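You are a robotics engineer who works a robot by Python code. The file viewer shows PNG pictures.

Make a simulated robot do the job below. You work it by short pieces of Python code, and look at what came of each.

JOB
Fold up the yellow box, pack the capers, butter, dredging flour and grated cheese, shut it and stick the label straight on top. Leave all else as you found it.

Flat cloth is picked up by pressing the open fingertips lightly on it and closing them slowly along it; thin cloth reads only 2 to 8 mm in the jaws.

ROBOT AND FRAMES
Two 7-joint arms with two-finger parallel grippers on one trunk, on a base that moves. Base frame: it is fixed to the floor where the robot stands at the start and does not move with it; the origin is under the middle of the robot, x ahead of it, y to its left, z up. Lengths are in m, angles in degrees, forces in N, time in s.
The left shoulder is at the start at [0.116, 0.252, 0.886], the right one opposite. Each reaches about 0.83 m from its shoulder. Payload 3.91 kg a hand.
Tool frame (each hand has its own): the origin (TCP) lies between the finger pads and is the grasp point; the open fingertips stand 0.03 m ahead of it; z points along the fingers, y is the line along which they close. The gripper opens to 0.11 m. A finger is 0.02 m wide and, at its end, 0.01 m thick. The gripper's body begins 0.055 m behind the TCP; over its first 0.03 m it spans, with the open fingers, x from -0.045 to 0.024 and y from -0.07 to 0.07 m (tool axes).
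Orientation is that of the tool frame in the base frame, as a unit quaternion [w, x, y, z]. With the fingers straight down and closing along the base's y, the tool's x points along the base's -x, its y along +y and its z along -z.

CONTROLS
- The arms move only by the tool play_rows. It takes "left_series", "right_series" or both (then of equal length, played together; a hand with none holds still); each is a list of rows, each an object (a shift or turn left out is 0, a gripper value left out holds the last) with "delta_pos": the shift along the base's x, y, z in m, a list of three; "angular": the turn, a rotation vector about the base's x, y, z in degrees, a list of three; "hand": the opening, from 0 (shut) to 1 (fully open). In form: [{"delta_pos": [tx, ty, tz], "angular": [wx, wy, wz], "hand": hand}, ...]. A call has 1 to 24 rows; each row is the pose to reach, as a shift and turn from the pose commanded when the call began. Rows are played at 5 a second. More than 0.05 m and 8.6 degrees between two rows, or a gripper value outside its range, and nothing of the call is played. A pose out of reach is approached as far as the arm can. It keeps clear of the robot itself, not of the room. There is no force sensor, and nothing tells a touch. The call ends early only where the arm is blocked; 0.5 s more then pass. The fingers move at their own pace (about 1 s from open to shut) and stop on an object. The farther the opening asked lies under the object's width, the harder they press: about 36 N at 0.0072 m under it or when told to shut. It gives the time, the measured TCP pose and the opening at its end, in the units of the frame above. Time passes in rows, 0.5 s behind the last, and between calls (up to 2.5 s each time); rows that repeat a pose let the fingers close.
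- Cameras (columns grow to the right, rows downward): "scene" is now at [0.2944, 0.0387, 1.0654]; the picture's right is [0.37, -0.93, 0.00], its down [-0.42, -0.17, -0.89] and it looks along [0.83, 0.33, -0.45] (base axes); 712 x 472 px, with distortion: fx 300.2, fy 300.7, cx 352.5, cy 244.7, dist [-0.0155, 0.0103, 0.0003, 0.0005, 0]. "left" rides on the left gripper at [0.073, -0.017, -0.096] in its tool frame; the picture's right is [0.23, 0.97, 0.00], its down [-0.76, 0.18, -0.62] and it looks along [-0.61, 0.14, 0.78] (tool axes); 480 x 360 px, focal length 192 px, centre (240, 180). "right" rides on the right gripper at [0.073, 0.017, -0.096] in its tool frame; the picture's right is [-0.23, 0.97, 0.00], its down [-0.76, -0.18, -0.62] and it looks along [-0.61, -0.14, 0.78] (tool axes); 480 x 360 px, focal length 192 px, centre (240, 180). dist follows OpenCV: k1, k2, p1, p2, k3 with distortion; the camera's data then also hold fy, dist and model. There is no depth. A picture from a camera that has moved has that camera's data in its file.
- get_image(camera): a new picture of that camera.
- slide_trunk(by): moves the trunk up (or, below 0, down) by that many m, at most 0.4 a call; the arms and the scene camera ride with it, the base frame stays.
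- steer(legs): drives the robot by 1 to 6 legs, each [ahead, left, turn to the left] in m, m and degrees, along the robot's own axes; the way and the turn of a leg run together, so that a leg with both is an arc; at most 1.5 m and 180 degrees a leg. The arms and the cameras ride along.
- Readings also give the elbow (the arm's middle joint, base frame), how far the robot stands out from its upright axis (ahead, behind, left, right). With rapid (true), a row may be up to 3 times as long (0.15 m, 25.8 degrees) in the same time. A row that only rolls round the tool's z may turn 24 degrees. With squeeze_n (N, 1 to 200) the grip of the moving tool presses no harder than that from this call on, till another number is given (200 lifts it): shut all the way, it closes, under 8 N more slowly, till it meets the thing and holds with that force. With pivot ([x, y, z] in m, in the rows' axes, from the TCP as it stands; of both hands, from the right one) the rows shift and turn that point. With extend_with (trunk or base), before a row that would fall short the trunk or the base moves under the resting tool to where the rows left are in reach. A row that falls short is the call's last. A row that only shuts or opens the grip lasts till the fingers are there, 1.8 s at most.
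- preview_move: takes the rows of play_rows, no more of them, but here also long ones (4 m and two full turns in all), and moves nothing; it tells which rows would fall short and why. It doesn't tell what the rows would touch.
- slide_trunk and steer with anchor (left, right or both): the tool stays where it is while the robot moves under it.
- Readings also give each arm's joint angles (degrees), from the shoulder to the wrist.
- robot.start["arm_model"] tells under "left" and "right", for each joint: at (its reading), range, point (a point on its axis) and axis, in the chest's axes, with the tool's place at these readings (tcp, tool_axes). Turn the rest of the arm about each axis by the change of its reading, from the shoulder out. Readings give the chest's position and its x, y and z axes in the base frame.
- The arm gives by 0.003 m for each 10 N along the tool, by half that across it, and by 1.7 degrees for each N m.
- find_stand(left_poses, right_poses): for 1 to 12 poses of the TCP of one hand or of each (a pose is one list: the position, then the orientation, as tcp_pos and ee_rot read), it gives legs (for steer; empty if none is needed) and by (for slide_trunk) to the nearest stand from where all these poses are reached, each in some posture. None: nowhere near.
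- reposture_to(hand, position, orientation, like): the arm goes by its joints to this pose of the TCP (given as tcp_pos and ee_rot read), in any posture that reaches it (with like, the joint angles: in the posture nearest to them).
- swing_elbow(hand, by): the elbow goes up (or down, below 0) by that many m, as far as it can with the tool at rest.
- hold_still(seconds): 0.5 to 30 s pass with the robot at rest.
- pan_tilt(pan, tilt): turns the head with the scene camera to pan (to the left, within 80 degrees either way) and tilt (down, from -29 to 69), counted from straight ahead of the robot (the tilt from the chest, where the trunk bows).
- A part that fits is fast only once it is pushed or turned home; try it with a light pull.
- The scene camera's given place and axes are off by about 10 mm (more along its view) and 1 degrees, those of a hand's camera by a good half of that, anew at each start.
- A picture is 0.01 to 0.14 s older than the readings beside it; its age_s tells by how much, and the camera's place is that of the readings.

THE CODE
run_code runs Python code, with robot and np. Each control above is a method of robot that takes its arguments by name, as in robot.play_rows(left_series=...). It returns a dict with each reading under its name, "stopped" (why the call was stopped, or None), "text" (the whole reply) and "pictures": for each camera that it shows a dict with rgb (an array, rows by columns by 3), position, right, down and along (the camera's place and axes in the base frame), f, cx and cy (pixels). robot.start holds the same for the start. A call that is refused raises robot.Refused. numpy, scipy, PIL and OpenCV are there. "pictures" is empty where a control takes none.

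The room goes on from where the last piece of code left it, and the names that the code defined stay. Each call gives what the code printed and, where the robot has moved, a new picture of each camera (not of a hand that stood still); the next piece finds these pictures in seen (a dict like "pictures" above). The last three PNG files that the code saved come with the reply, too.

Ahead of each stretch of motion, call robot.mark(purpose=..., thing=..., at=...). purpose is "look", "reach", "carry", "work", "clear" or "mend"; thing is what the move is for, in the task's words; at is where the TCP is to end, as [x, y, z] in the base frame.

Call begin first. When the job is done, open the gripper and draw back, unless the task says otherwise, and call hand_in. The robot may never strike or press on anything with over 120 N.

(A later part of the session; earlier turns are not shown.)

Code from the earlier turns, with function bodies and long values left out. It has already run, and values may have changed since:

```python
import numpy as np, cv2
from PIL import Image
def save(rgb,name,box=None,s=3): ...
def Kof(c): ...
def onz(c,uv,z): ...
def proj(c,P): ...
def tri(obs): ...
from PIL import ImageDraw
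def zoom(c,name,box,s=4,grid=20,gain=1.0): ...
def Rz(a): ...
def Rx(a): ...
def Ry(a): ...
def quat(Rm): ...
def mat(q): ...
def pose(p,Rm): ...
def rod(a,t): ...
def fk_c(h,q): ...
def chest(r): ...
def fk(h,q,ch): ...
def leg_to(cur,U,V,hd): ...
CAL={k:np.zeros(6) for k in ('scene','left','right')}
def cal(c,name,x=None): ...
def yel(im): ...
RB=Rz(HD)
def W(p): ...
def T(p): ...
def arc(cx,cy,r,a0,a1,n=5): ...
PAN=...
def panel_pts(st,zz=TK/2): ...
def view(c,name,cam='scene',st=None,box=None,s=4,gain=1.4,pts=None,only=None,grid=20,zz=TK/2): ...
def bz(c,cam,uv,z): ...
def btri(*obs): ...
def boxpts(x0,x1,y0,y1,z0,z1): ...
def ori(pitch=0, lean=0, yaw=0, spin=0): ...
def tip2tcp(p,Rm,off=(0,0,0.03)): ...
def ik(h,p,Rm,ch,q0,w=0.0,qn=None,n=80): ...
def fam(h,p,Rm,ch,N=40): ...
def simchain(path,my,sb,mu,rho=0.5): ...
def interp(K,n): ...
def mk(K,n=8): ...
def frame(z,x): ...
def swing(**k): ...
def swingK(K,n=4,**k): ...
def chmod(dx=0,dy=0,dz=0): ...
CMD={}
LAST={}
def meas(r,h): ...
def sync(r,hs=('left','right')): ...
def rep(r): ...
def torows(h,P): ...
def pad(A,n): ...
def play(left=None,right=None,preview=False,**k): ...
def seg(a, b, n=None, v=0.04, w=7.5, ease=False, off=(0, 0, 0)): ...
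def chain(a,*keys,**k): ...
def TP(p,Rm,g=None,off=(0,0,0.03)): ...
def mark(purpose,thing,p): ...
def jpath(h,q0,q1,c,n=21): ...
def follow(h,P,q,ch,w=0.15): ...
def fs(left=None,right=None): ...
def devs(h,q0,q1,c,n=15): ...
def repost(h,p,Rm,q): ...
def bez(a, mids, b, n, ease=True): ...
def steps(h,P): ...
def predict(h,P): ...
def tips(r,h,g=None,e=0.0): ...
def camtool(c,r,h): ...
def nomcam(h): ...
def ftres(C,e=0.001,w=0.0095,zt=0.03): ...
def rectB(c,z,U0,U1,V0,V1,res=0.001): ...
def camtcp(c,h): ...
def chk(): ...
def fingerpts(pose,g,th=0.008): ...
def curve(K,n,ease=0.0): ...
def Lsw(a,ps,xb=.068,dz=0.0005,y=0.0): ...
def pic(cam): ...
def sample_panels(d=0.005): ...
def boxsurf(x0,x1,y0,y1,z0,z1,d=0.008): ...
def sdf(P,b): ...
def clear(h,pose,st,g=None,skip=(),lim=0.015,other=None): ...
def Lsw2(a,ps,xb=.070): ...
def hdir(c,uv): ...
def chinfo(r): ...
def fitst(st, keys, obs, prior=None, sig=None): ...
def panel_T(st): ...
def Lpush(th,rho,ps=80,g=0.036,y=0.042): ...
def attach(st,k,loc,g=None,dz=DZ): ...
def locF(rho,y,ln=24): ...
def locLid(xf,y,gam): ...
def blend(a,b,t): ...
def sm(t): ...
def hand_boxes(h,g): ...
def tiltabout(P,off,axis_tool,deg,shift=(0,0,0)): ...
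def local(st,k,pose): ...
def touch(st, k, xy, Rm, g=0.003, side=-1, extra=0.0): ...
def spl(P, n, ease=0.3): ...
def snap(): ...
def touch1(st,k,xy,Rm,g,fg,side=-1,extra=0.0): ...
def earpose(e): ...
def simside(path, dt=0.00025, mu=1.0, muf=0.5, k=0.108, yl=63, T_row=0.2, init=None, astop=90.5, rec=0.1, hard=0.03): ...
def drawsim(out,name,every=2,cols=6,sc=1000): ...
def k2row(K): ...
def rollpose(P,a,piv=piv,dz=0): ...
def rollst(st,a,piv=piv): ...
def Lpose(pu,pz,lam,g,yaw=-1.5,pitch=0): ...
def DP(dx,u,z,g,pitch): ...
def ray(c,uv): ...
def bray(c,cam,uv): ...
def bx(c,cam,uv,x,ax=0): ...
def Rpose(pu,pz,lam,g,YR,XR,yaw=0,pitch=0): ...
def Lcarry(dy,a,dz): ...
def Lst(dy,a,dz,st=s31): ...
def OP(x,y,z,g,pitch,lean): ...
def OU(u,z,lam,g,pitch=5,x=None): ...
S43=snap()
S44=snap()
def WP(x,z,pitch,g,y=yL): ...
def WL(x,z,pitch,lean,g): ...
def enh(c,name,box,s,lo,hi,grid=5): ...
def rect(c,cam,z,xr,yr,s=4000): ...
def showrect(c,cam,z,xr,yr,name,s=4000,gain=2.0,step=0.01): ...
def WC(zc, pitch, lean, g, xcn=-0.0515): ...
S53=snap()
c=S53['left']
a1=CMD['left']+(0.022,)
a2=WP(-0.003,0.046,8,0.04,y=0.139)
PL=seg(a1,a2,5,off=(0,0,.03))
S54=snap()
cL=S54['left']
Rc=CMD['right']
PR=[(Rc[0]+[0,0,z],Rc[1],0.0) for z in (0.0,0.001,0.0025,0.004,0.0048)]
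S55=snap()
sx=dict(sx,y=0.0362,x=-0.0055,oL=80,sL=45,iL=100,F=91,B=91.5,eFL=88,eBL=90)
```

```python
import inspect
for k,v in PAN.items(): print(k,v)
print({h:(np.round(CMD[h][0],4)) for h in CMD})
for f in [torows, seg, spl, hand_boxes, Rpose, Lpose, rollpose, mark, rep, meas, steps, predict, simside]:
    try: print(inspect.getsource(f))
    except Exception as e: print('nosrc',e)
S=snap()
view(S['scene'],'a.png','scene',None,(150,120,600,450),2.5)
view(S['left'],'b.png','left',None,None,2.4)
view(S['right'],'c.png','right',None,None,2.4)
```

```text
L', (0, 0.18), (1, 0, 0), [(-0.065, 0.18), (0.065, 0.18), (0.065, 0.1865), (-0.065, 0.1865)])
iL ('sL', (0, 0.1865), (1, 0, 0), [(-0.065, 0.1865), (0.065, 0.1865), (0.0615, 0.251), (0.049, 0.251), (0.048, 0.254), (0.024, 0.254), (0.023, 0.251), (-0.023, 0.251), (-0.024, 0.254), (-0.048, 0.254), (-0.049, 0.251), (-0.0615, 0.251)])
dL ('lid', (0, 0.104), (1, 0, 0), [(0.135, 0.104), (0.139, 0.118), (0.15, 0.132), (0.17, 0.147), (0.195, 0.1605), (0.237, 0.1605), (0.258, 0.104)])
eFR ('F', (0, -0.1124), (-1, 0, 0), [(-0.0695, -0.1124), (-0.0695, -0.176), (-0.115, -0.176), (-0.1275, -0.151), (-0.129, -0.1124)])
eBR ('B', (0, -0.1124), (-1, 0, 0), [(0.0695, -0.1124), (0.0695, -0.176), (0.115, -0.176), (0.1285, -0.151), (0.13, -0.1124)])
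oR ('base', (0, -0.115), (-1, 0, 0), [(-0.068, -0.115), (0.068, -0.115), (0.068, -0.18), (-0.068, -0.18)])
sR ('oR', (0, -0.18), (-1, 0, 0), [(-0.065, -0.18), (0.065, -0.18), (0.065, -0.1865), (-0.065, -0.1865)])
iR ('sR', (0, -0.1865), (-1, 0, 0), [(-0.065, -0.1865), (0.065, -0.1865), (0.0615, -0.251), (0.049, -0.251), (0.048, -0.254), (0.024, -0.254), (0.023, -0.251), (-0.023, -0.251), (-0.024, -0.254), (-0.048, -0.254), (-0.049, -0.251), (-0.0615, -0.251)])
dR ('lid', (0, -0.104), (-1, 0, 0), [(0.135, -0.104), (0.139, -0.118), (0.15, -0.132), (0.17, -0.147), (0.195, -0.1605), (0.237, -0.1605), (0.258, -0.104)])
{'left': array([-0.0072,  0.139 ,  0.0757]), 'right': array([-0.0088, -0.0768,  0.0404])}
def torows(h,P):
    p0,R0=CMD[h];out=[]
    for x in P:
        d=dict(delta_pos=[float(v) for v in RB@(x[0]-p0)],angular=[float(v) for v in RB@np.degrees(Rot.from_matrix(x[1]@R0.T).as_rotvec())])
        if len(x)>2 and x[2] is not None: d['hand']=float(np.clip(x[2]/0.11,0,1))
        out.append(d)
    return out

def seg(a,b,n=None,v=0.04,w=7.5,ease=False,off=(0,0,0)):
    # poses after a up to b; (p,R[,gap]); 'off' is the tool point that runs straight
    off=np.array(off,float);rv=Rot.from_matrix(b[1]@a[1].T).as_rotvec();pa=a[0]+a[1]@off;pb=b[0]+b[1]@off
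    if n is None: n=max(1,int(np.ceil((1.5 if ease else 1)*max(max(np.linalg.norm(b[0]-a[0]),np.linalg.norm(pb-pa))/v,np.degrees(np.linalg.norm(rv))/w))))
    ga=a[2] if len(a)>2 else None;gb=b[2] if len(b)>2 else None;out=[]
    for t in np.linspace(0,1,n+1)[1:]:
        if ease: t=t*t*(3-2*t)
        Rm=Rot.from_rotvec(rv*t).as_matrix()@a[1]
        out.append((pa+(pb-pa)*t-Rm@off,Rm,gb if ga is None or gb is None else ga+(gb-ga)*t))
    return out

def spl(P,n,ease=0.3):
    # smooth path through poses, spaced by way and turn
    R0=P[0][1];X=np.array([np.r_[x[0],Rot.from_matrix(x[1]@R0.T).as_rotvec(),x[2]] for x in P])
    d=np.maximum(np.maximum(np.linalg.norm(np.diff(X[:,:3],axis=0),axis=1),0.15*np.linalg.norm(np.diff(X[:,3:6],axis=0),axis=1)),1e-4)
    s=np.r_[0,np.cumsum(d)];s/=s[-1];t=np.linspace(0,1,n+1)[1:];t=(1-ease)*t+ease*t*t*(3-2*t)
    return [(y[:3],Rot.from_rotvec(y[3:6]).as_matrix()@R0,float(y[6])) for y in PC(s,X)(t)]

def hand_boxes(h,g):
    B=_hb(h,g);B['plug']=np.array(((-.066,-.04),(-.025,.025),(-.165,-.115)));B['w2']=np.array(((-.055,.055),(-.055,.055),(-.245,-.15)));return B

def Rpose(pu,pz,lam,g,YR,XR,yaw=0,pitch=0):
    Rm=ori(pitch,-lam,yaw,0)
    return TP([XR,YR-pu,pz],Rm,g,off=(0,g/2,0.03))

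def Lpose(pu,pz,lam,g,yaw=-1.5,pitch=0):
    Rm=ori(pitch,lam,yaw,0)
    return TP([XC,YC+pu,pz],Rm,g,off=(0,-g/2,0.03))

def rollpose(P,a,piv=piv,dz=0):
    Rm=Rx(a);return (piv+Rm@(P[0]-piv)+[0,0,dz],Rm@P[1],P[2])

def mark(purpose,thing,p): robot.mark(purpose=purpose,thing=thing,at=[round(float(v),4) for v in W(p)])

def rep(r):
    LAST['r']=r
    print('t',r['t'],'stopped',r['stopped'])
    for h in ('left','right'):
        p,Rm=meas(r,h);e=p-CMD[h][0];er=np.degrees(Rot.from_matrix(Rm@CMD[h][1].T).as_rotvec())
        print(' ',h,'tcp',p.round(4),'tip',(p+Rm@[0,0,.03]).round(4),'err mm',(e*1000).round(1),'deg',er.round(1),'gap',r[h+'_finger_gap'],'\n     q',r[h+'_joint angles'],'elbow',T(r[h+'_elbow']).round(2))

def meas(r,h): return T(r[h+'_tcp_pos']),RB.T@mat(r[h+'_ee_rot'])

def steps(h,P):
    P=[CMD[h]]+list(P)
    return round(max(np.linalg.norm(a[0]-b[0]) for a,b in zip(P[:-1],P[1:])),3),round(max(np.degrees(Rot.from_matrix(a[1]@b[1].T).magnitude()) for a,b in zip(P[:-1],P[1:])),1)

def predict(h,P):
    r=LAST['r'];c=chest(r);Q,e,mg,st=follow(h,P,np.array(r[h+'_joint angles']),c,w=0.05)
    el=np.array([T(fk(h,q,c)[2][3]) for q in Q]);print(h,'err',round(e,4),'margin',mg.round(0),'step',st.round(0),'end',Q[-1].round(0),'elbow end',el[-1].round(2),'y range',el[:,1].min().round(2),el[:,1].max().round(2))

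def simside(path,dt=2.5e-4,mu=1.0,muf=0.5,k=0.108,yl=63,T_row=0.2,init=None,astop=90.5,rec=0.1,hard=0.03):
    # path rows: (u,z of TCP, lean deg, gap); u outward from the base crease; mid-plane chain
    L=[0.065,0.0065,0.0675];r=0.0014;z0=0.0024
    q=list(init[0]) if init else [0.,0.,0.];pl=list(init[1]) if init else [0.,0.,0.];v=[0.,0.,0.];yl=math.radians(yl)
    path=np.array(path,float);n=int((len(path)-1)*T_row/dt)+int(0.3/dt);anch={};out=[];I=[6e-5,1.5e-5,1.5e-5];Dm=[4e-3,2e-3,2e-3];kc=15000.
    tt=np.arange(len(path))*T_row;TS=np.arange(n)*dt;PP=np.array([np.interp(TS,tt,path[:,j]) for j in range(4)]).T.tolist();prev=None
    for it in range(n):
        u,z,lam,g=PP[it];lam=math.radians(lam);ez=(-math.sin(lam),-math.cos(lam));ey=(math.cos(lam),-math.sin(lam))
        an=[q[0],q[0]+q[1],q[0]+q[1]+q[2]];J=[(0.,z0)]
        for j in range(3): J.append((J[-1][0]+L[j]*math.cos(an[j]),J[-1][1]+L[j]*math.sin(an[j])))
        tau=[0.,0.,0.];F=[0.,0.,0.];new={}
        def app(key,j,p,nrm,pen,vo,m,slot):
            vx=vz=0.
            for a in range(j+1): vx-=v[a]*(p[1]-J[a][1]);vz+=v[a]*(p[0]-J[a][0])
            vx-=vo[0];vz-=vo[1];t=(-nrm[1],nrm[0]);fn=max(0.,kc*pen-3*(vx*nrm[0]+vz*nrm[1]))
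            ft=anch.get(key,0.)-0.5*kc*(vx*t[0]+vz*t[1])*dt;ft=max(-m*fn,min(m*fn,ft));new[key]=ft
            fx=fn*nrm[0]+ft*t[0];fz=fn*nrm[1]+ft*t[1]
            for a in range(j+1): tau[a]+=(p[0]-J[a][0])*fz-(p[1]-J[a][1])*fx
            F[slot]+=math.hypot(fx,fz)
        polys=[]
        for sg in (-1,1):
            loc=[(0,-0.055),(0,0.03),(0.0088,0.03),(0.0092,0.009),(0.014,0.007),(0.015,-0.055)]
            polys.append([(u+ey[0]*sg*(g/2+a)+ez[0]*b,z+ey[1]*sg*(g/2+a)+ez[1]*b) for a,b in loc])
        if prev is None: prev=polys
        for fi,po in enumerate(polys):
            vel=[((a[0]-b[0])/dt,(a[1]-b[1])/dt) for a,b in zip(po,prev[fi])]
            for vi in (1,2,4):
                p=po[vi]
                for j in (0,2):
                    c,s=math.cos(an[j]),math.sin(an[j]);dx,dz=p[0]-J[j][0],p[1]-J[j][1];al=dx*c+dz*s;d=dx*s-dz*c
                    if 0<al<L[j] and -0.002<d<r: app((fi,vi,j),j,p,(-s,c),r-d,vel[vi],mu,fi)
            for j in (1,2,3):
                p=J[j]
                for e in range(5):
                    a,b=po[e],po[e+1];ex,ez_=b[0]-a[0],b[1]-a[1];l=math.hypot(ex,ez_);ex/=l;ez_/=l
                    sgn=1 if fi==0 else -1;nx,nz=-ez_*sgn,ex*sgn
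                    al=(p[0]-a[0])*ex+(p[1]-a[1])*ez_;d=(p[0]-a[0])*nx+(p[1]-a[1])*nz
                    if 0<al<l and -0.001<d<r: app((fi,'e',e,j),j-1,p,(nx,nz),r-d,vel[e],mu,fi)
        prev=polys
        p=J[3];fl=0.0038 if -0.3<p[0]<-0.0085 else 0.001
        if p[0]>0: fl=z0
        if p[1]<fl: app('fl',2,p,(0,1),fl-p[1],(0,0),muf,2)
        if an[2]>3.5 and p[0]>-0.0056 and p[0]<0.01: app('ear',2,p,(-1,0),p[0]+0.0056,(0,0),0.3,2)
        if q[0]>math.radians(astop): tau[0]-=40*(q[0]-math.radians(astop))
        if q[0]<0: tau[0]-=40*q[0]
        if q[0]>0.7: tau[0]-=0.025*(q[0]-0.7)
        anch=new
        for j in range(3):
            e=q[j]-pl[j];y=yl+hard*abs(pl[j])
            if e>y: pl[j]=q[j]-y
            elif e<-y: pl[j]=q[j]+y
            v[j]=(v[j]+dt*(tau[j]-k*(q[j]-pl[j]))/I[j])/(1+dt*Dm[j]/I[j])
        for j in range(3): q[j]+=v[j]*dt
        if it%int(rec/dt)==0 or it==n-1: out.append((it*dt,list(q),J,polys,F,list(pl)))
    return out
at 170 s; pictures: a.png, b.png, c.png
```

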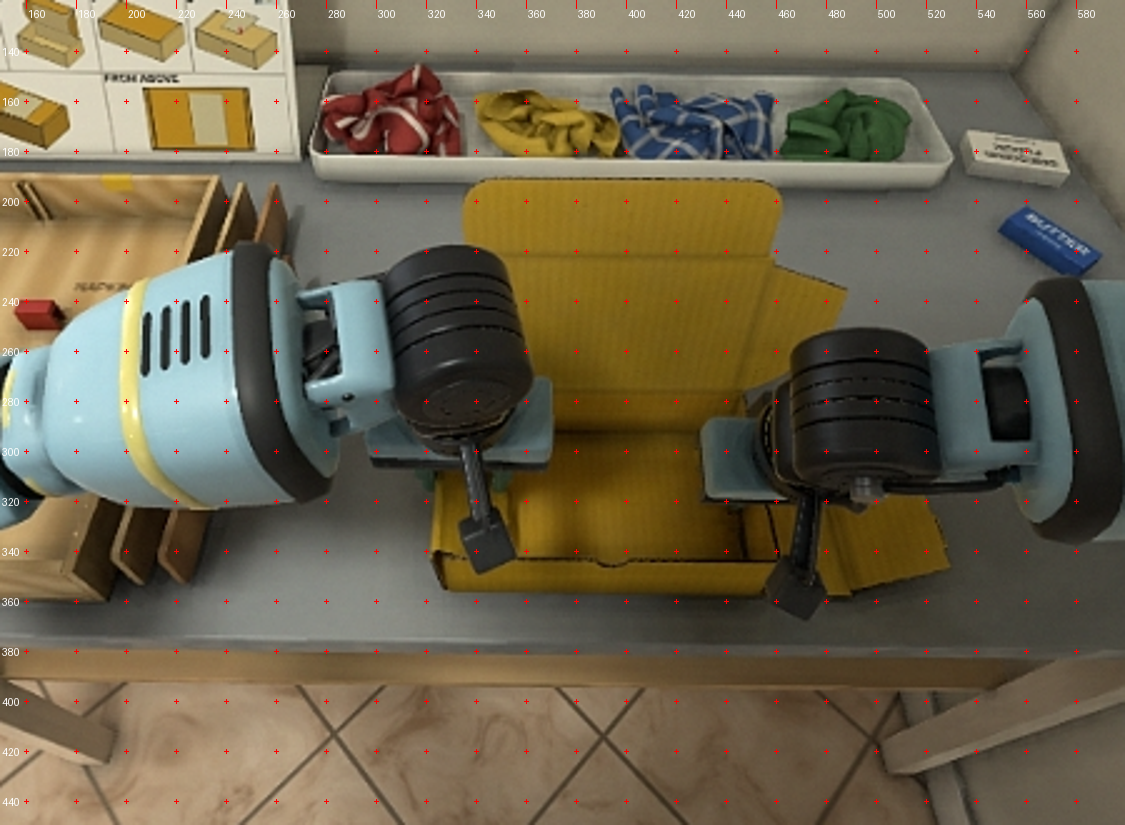

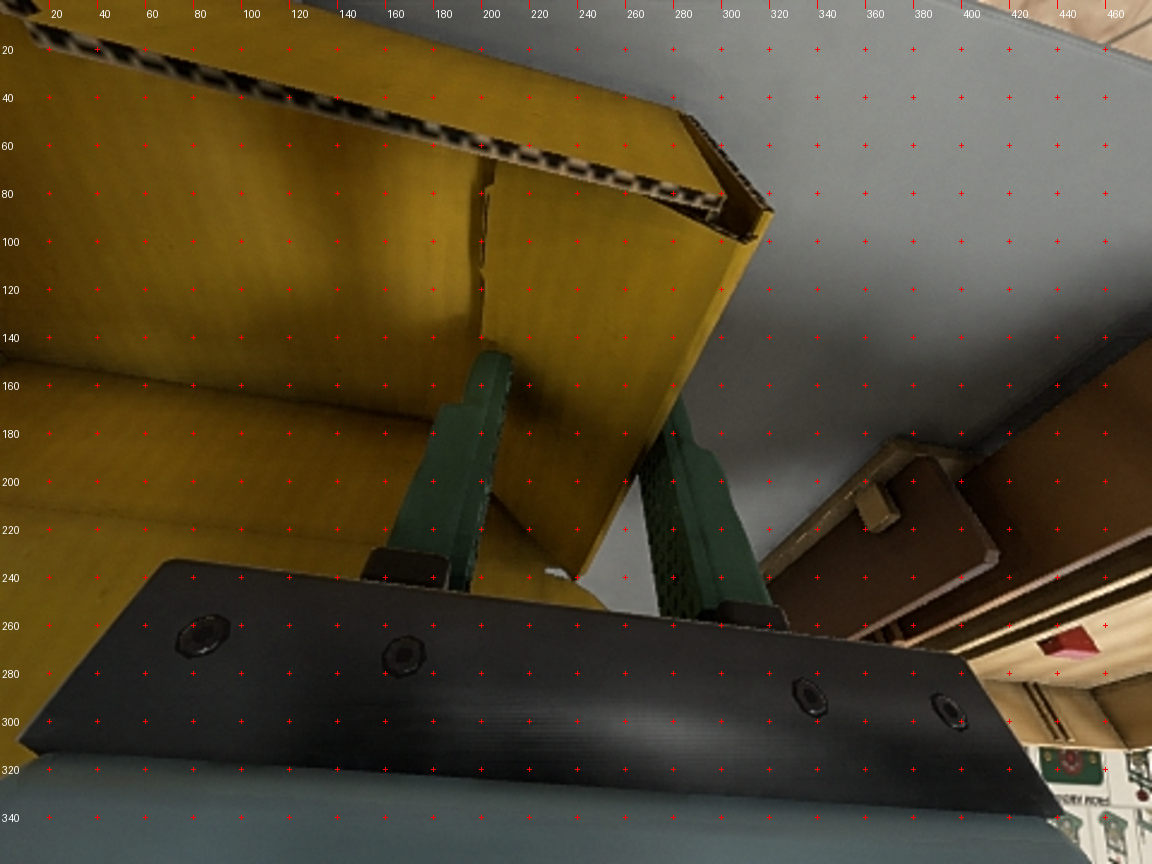

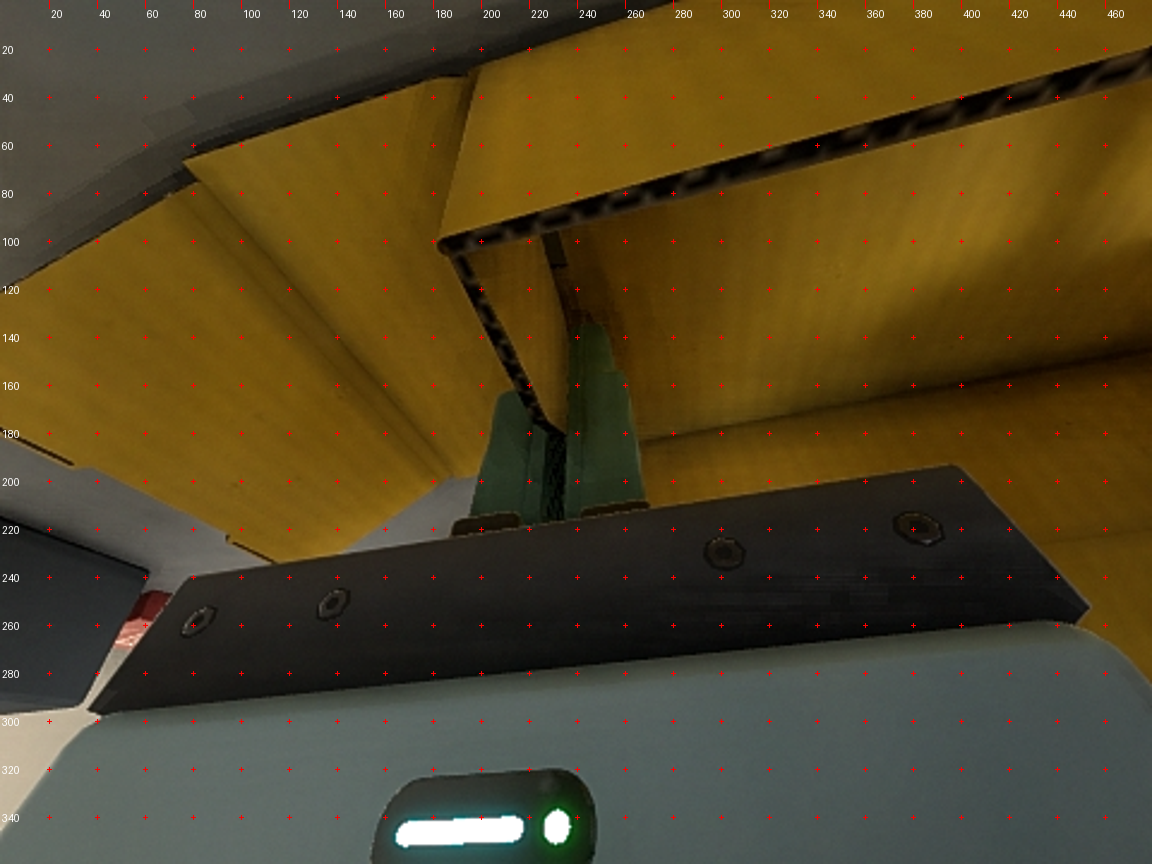

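```python
r=LAST['r'];print(r['text']);print([k for k in r])
names=sorted([k for k in globals() if k[0]=='S' and k[1:].isdigit()],key=lambda s:int(s[1:]));print(names)
ims=[]
for n in names[-12:]:
    c=globals()[n]
    if 'left' in c:
        im=Image.fromarray(np.clip(c['left']['rgb']*1.4,0,255).astype(np.uint8));ImageDraw.Draw(im).text((5,5),n,fill=(255,255,255));ims.append(im)
M=Image.new('RGB',(480*4,360*3))
for i,im in enumerate(ims): M.paste(im,((i%4)*480,(i//4)*360))
M.save('a.png')
```

```text
t: 170.4
left_tcp_pos: [0.6548, 0.2389, 0.871]
left_ee_rot: [0.068, -0.203, 0.977, 0.023]
left_finger_gap: 0.0403
left_joint angles: [79.0, 17.5, -79.6, 100.7, 53.8, -94.6, 76.8]
left_elbow: [0.4302, 0.4595, 1.0443]
right_tcp_pos: [0.7424, 0.043, 0.841]
right_ee_rot: [0.118, -0.2, 0.972, 0.023]
right_finger_gap: 0.0032
right_joint angles: [95.8, 43.0, -107.0, 115.2, -125.5, 69.4, -95.8]
right_elbow: [0.7342, -0.2612, 1.1345]
right joints allow a turn about the tool's z of: [310.0, -90.0]
trunk travel left (down, up): [-0.46, 0.055]
robot x, y, heading: [0.2707, 0.0229, 25.0]
stands out: [0.475, 0.28, 0.384, 0.529]
chest position: [0.2923, 0.0361, 1.2099]
chest axes: [[0.855, 0.4026, -0.327], [-0.426, 0.9047, 0.0], [0.2959, 0.1393, 0.945]]
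head pan, tilt: [0.0, 49.9]
['stopped', 'text', 't', 'left_tcp_pos', 'left_ee_rot', 'left_finger_gap', 'left_joint angles', 'left_elbow', 'right_tcp_pos', 'right_ee_rot', 'right_finger_gap', 'right_joint angles', 'right_elbow', "right joints allow a turn about the tool's z of", 'trunk travel left (down, up)', 'robot x, y, heading', 'stands out', 'chest position', 'chest axes', 'head pan, tilt', 'pictures']
['S0', 'S1', 'S2', 'S3', 'S4', 'S5', 'S6', 'S7', 'S8', 'S9', 'S10', 'S11', 'S12', 'S13', 'S14', 'S15', 'S16', 'S17', 'S18', 'S19', 'S20', 'S21', 'S22', 'S23', 'S24', 'S25', 'S26', 'S27', 'S28', 'S29', 'S30', 'S31', 'S32', 'S33', 'S34', 'S35', 'S36', 'S37', 'S38', 'S39', 'S40', 'S41', 'S42', 'S43', 'S44', 'S45', 'S46', 'S47', 'S48', 'S49', 'S50', 'S51', 'S52', 'S53', 'S54', 'S55']
at 170 s; pictures: a.png
```

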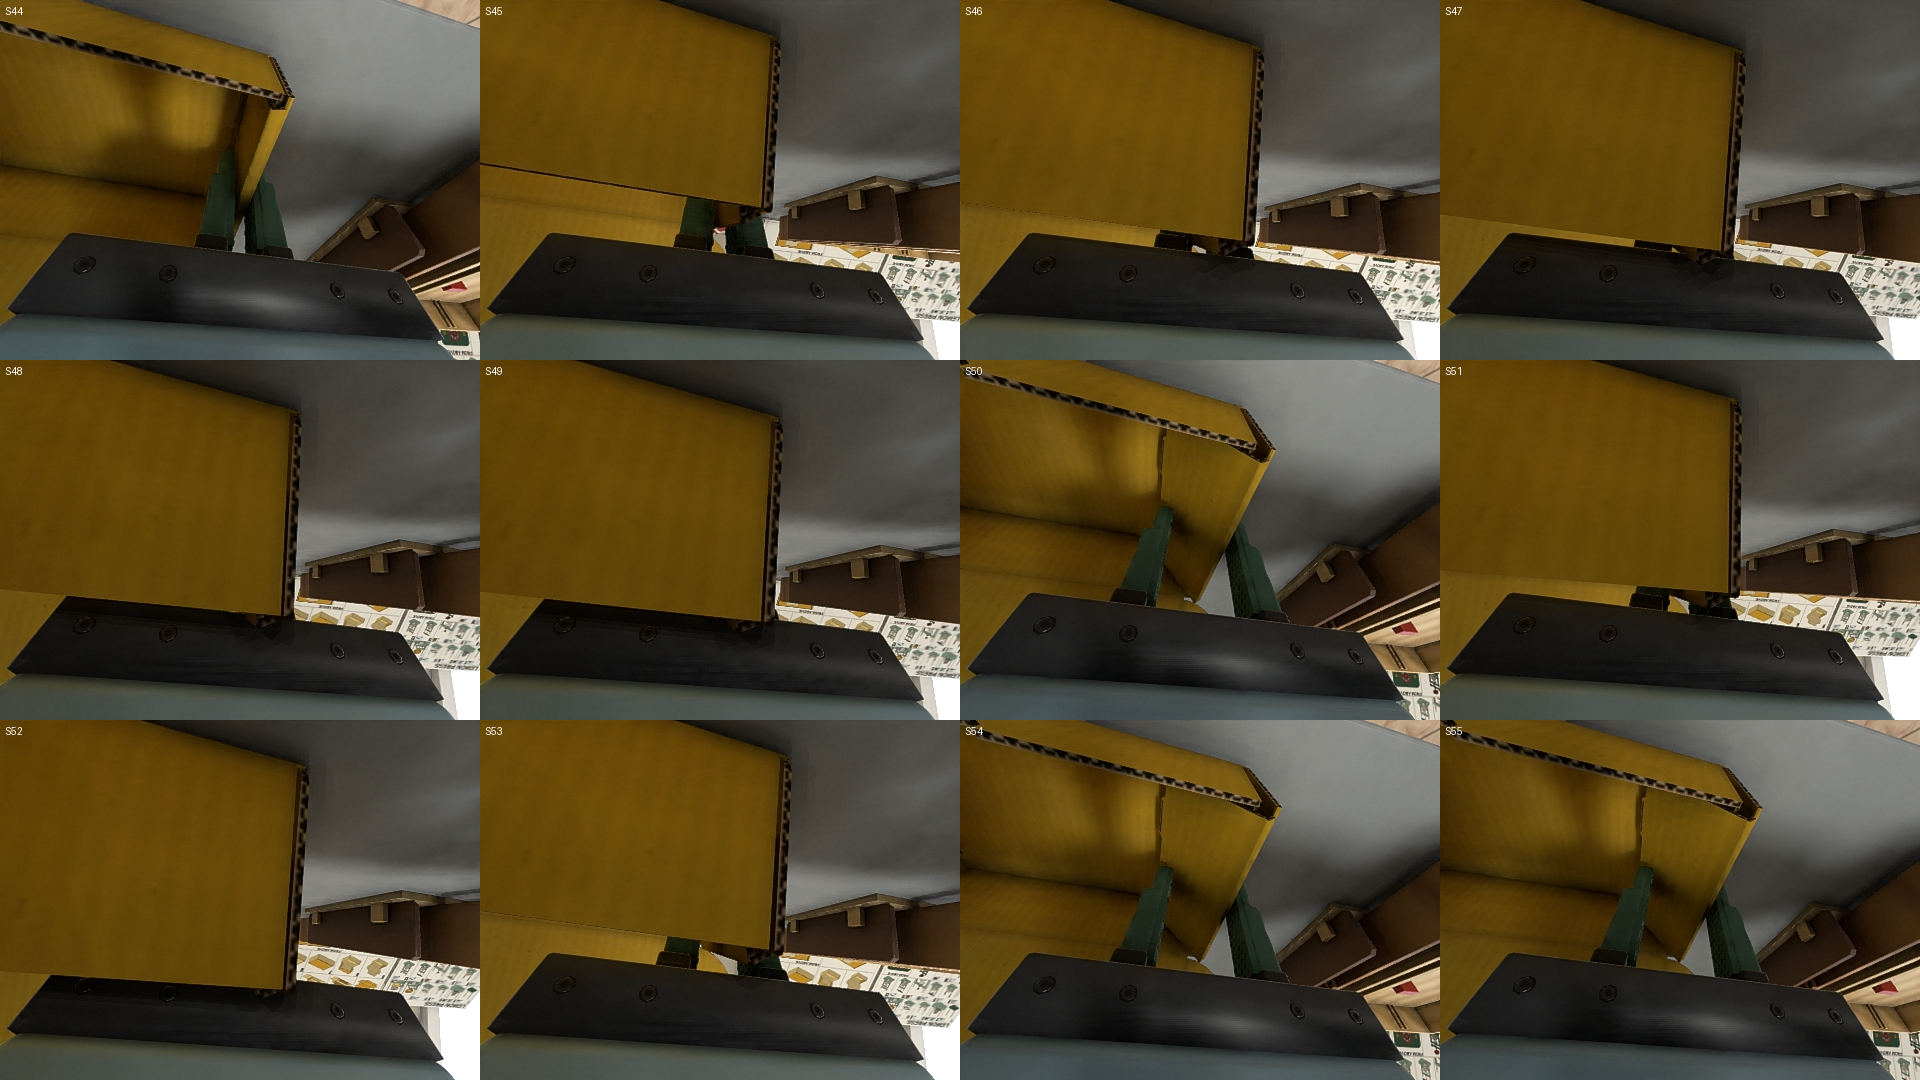

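```python
zoom(S44['left'],'a.png',(190,40,310,250),6,gain=2.2)
zoom(S43['left'],'b.png',(190,40,310,250),6,gain=2.2)
zoom(S55['left'],'c.png',(180,30,330,250),6,gain=2.0)
```

```text
at 170 s; pictures: a.png, b.png, c.png
```

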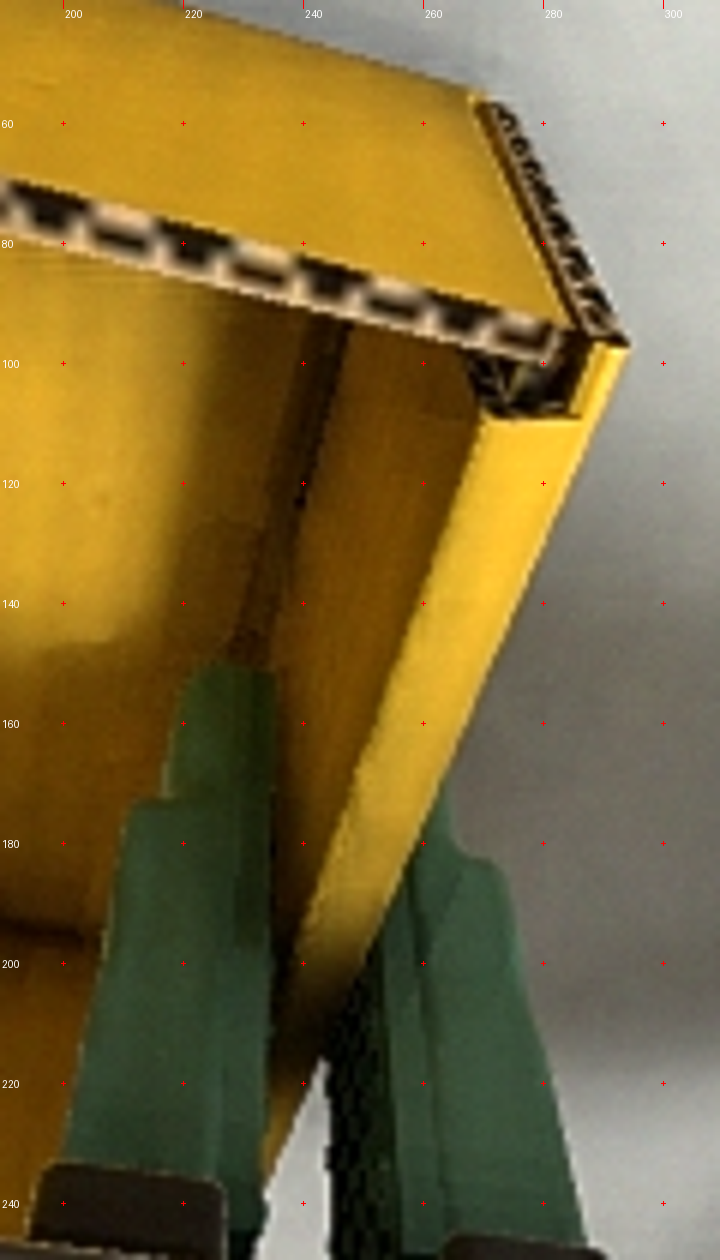

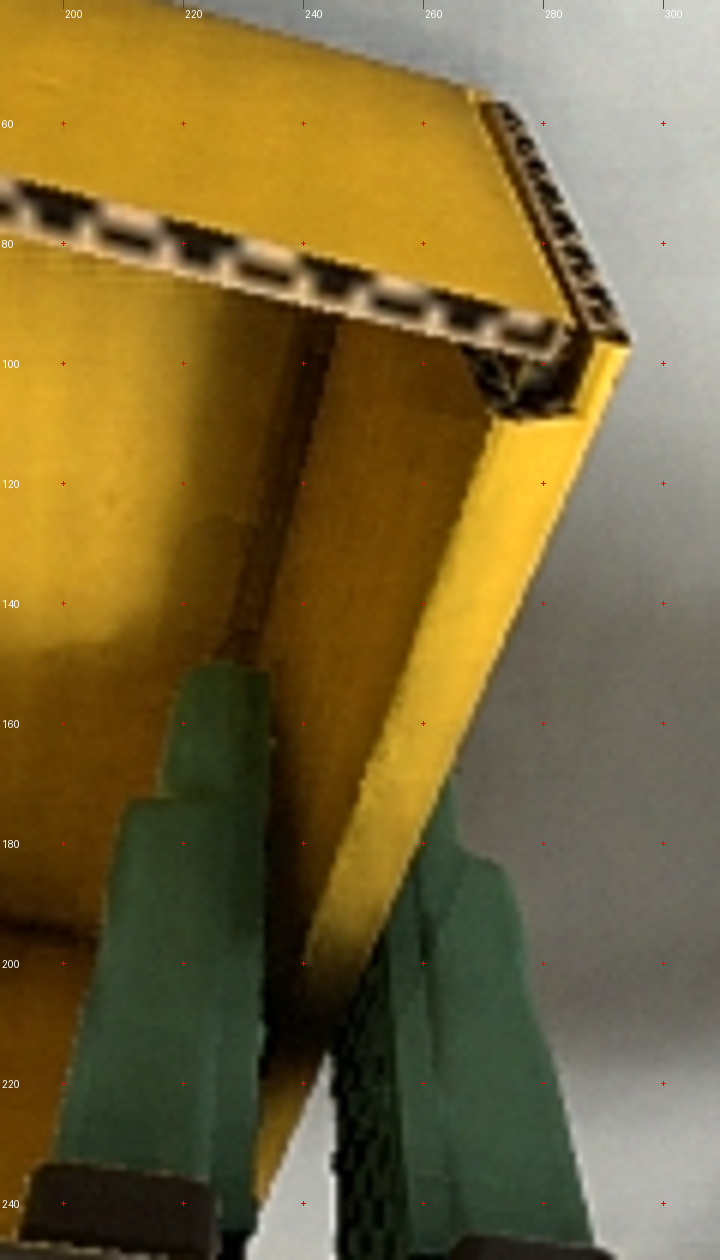

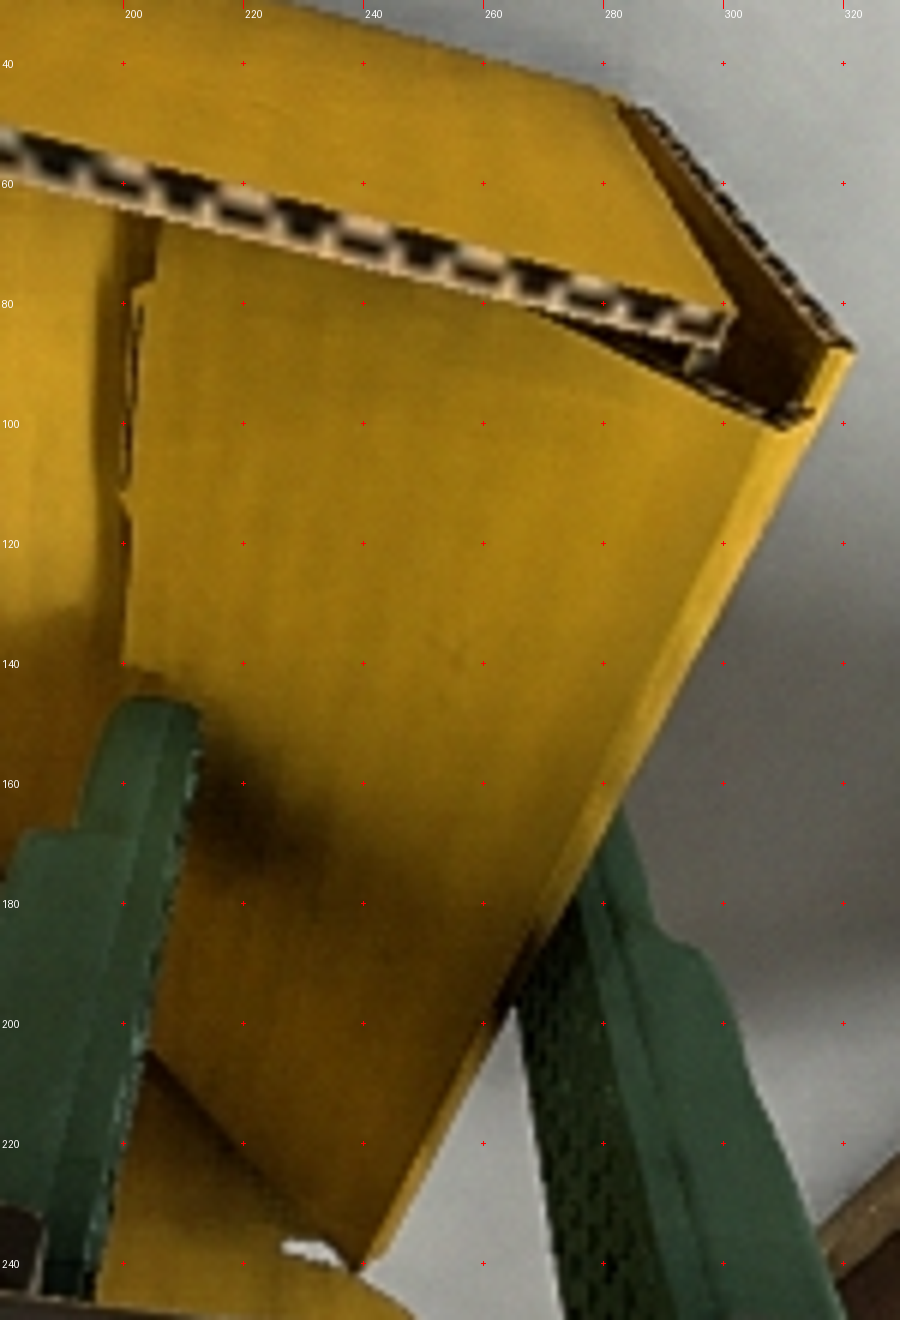

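```python
ns=['S45','S46','S47','S48','S49','S51','S52','S53']
M=Image.new('RGB',(4*480,2*520))
for i,n in enumerate(ns):
    c=globals()[n]['left'];a=(c['rgb']/255.)**0.55*255*1.25
    cy={'S45':210,'S46':240,'S47':250,'S48':256,'S49':260,'S51':238,'S52':268,'S53':230}[n]
    im=Image.fromarray(np.clip(a,0,255).astype(np.uint8)).crop((245,cy-32,305,cy+33)).resize((480,520),Image.BICUBIC);ImageDraw.Draw(im).text((5,5),n,fill=(255,255,255))
    M.paste(im,((i%4)*480,(i//4)*520));print(n,T(c['position']).round(4))
M.save('a.png')
```

```text
S45 [-0.1206  0.1268  0.0847]
S46 [-0.1174  0.1271  0.0772]
S47 [-0.1179  0.1273  0.073 ]
S48 [-0.1192  0.1281  0.0703]
S49 [-0.1201  0.1279  0.0705]
S51 [-0.1195  0.125   0.0755]
S52 [-0.1207  0.1266  0.0623]
S53 [-0.1216  0.1266  0.0771]
at 170 s; pictures: a.png
```

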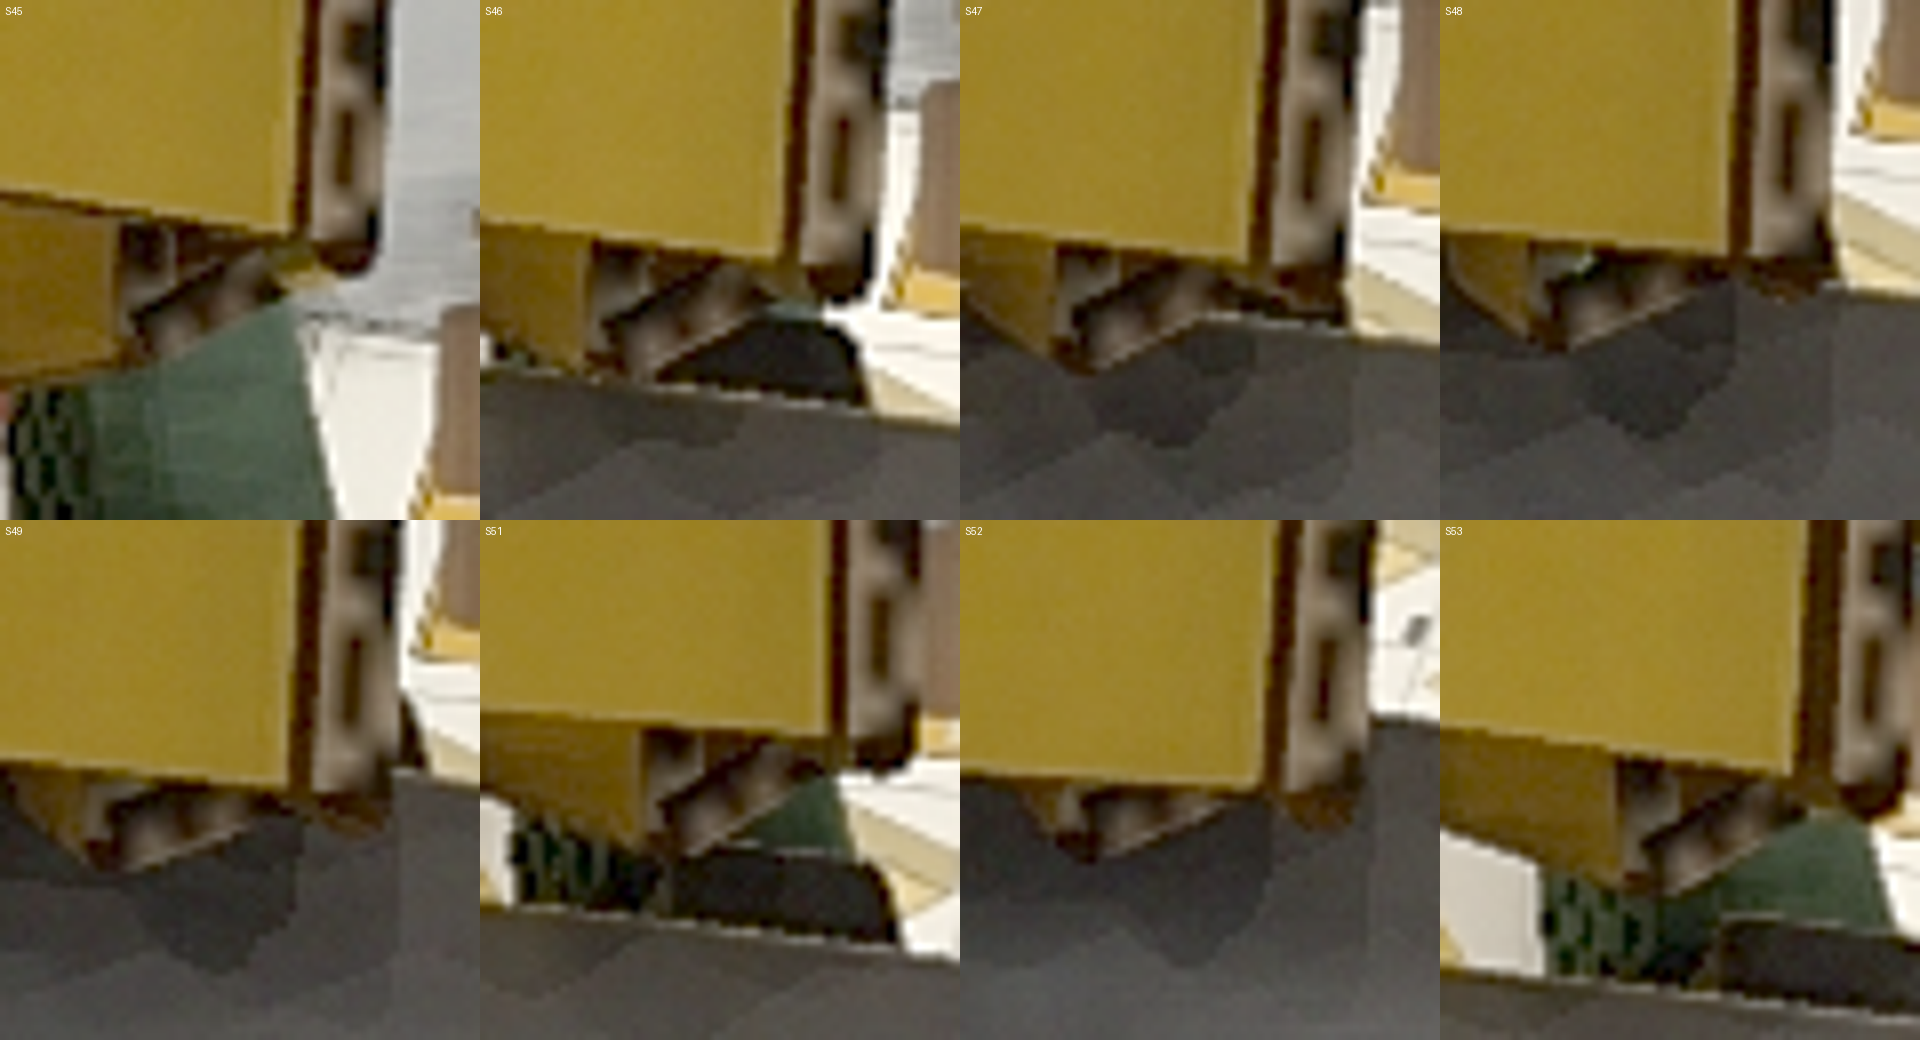

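```python
ns=['S45','S46','S47','S48','S49','S51','S52','S53']
M=Image.new('RGB',(8*240,1440))
for i,n in enumerate(ns):
    c=globals()[n]['left'];a=(c['rgb']/255.)**0.6*255*1.25
    im=Image.fromarray(np.clip(a,0,255).astype(np.uint8)).crop((275,35,315,275)).resize((240,1440),Image.BICUBIC);ImageDraw.Draw(im).text((5,5),n,fill=(255,255,255))
    M.paste(im,(i*240,0))
M.save('a.png')
```

```text
at 170 s; pictures: a.png
```

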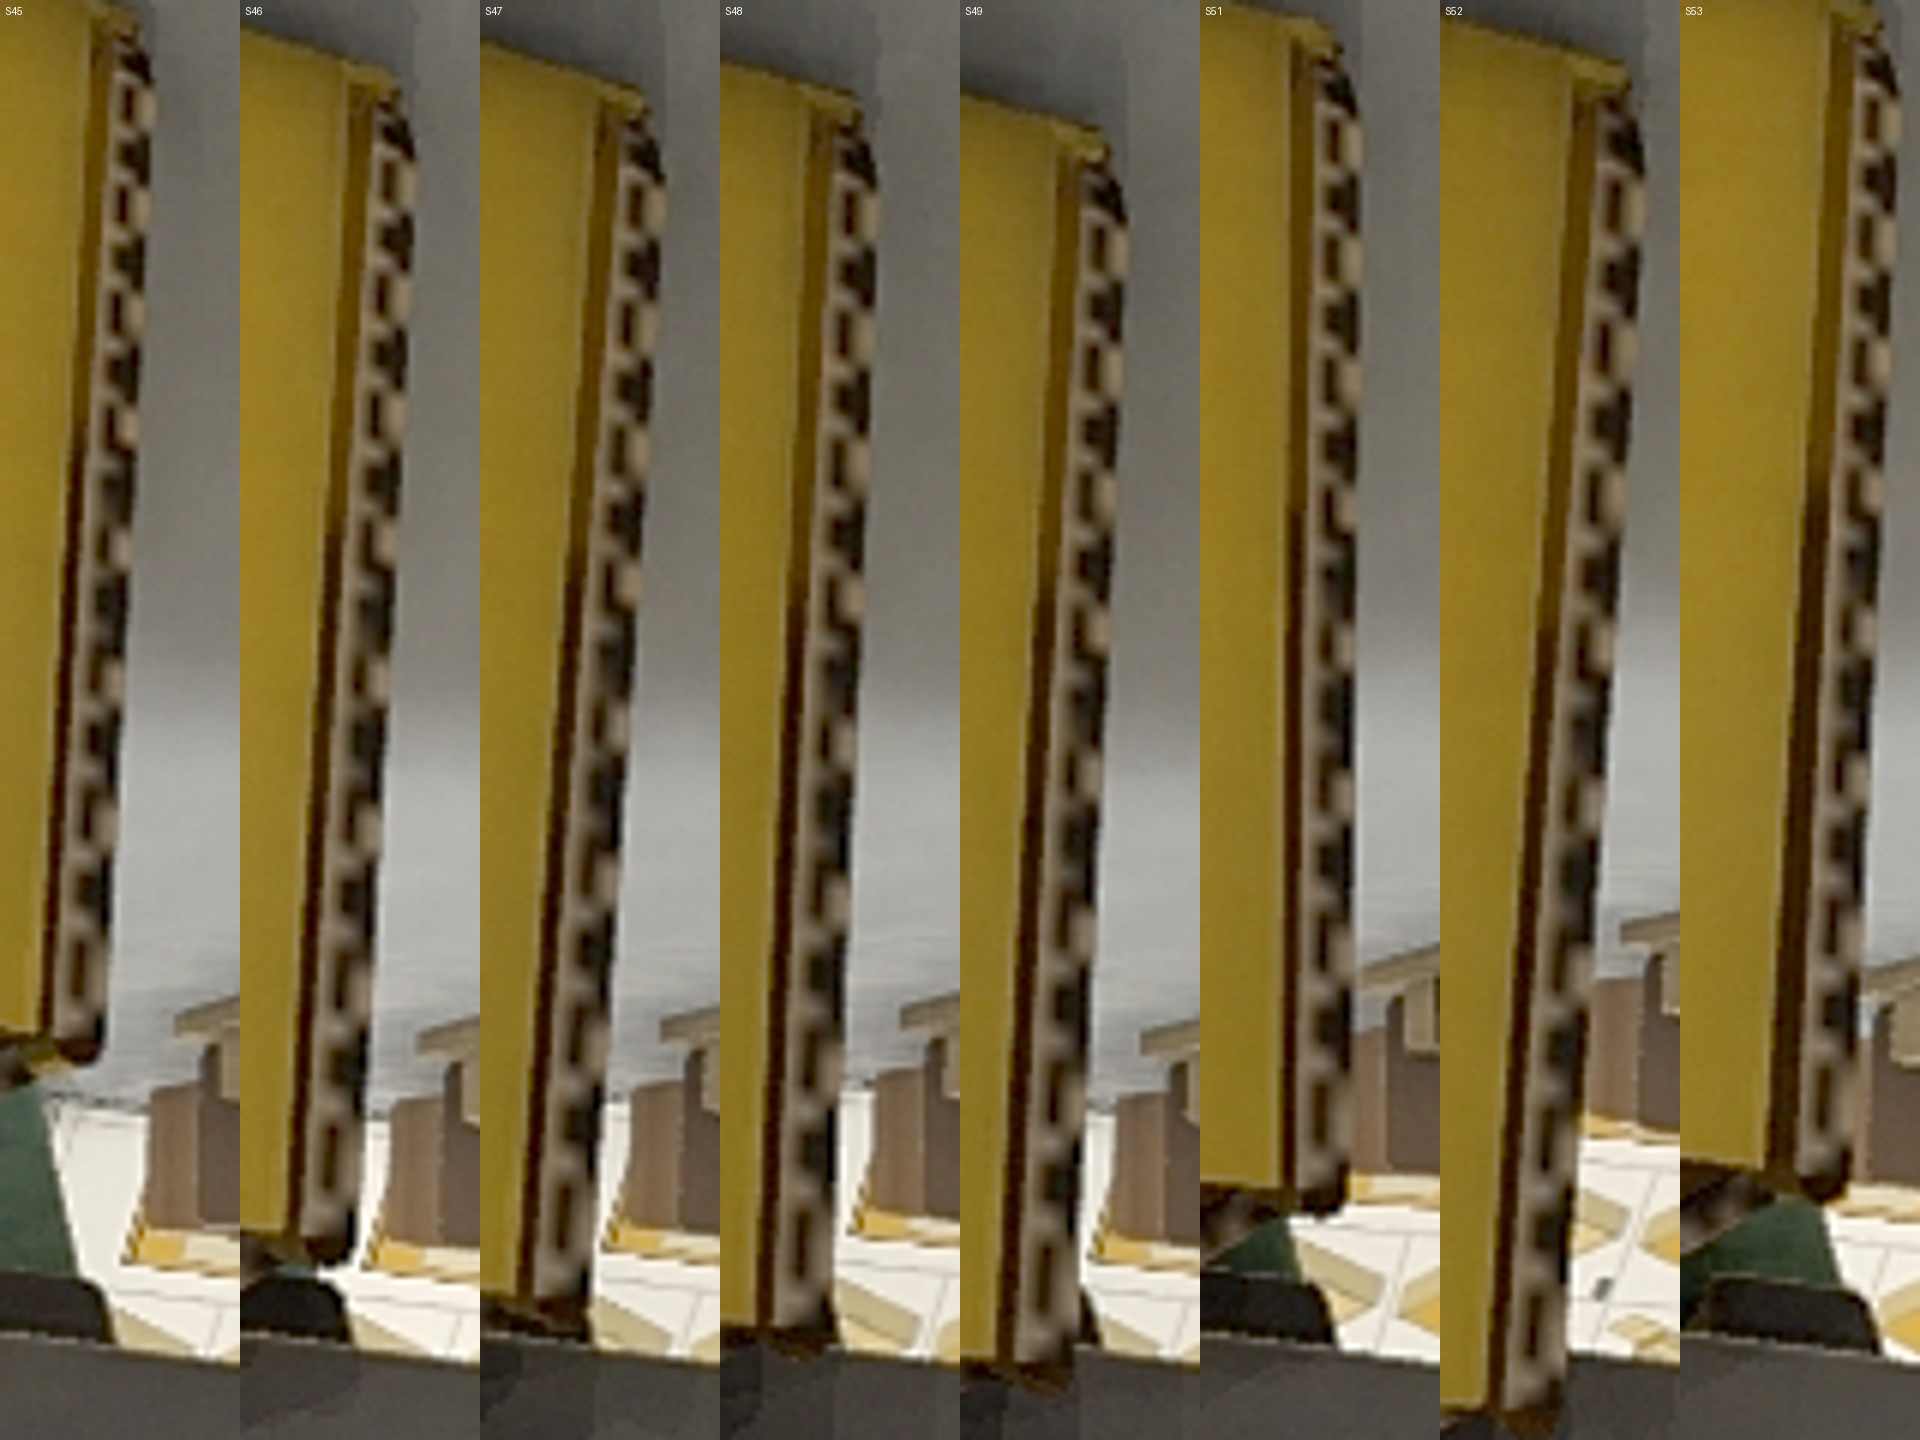

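```python
for n,cy,(ox,oy),tip,out,fw in [('S45',210,(0,0),(140,372),(350,272),(295,240)),('S47',250,(960,0),(1085,377),(1330,305),(1250,262)),('S48',256,(1440,0),(1552,352),(1800,295),(1730,258)),('S49',260,(0,520),(108,872),(355,830),(290,788)),('S52',268,(960,520),(1085,862),(1325,830),(1258,785)),('S53',230,(1440,520),(1650,900),(1865,818),(1792,778))]:
    c=globals()[n]['left'];f=lambda q:(245+(q[0]-ox)/8-.5,cy-32+(q[1]-oy)/8-.5)
    cc=cal(c,'left')
    al=RB.T@cc['along']
    print(n,'cam',T(cc['position']).round(4),'along',al.round(3),'tip',bx(c,'left',f(tip),-0.0055-0.064).round(4),'outer',bx(c,'left',f(out),-0.0055-0.068).round(4),'front',bx(c,'left',f(fw),-0.0055-0.069).round(4))
    o,d=bray(c,'left',(261,255.5));print('    body edge ray at 0.0639:',(o+d/np.linalg.norm(d)*0.0667).round(4))
```

```text
S45 cam [-0.1211  0.126   0.0772] along [ 0.946  0.141 -0.292] tip [-0.0695  0.1413  0.0725] outer [-0.0735  0.1469  0.0687] front [-0.0745  0.1445  0.0682]
    body edge ray at 0.0639: [-0.0575  0.1454  0.0814]
S47 cam [-0.1182  0.1264  0.0655] along [ 0.955  0.143 -0.261] tip [-0.0695  0.1415  0.0724] outer [-0.0735  0.1474  0.0691] front [-0.0745  0.1444  0.0681]
    body edge ray at 0.0639: [-0.0547  0.1461  0.0717]
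S48 cam [-0.1194  0.1275  0.0627] along [ 0.956  0.144 -0.254] tip [-0.0695  0.1421  0.071 ] outer [-0.0735  0.1483  0.0682] front [-0.0745  0.1457  0.0673]
    body edge ray at 0.0639: [-0.0559  0.1466  0.0697]
S49 cam [-0.1205  0.1271  0.063 ] along [ 0.953  0.141 -0.267] tip [-0.0695  0.1421  0.0716] outer [-0.0735  0.1485  0.0691] front [-0.0745  0.1459  0.068 ]
    body edge ray at 0.0639: [-0.0569  0.1464  0.0689]
S52 cam [-0.1202  0.126   0.0548] along [ 0.975  0.156 -0.157] tip [-0.0695  0.1423  0.0712] outer [-0.0735  0.1485  0.0686] front [-0.0745  0.1458  0.0671]
    body edge ray at 0.0639: [-0.0579  0.1457  0.0681]
S53 cam [-0.1217  0.1258  0.0696] along [ 0.959  0.156 -0.236] tip [-0.0695  0.145   0.0732] outer [-0.0735  0.1506  0.0696] front [-0.0745  0.1475  0.0687]
    body edge ray at 0.0639: [-0.0586  0.146   0.0776]
at 170 s; pictures: none, as the robot has not moved
```

```python
c=S['left']
print(bz(c,'left',(281.5,45.5),0.0024),bz(c,'left',(300.5,83.5),0.0682),bz(c,'left',(321,87),0.068),bz(c,'left',(10,12),0.0682))
c=S44['left'];print(bz(c,'left',(268.5,54.5),0.0024),bz(c,'left',(283,96),0.0682),bz(c,'left',(293,97),0.069))
print(T(c['position']))
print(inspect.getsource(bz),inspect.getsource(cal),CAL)
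c=S['right'];print(bz(c,'right',(184,101),0.0682),bz(c,'right',(198,29),0.0024),bz(c,'right',(470,24),0.0682))
print(CMD['left'][0]+CMD['left'][1]@[0,0,.03],CMD['right'][0]+CMD['right'][1]@[0,0,.03]);rep(LAST['r'])
```

```text
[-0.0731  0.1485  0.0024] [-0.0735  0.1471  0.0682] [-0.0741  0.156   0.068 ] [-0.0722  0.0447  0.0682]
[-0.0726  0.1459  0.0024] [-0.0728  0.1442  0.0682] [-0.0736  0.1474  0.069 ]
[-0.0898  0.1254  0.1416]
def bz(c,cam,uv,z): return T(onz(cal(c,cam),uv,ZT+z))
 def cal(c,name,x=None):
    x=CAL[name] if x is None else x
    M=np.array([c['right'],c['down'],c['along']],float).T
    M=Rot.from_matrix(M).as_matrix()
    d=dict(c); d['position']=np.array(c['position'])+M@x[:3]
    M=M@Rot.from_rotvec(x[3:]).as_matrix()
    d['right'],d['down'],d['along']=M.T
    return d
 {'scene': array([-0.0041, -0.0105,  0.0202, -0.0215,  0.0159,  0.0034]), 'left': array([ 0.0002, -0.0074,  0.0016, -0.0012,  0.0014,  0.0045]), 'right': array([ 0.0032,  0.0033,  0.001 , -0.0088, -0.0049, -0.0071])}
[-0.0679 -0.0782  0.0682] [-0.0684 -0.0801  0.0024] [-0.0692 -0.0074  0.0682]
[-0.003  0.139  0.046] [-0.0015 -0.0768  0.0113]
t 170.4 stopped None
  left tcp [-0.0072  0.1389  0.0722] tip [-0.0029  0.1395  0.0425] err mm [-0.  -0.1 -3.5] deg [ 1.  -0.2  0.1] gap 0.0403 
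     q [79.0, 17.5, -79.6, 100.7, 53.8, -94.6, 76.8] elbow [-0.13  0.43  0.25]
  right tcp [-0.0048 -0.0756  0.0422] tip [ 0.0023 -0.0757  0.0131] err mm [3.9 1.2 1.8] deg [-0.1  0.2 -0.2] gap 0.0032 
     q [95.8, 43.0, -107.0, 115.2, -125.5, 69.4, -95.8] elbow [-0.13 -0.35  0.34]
at 170 s; pictures: none, as the robot has not moved
```

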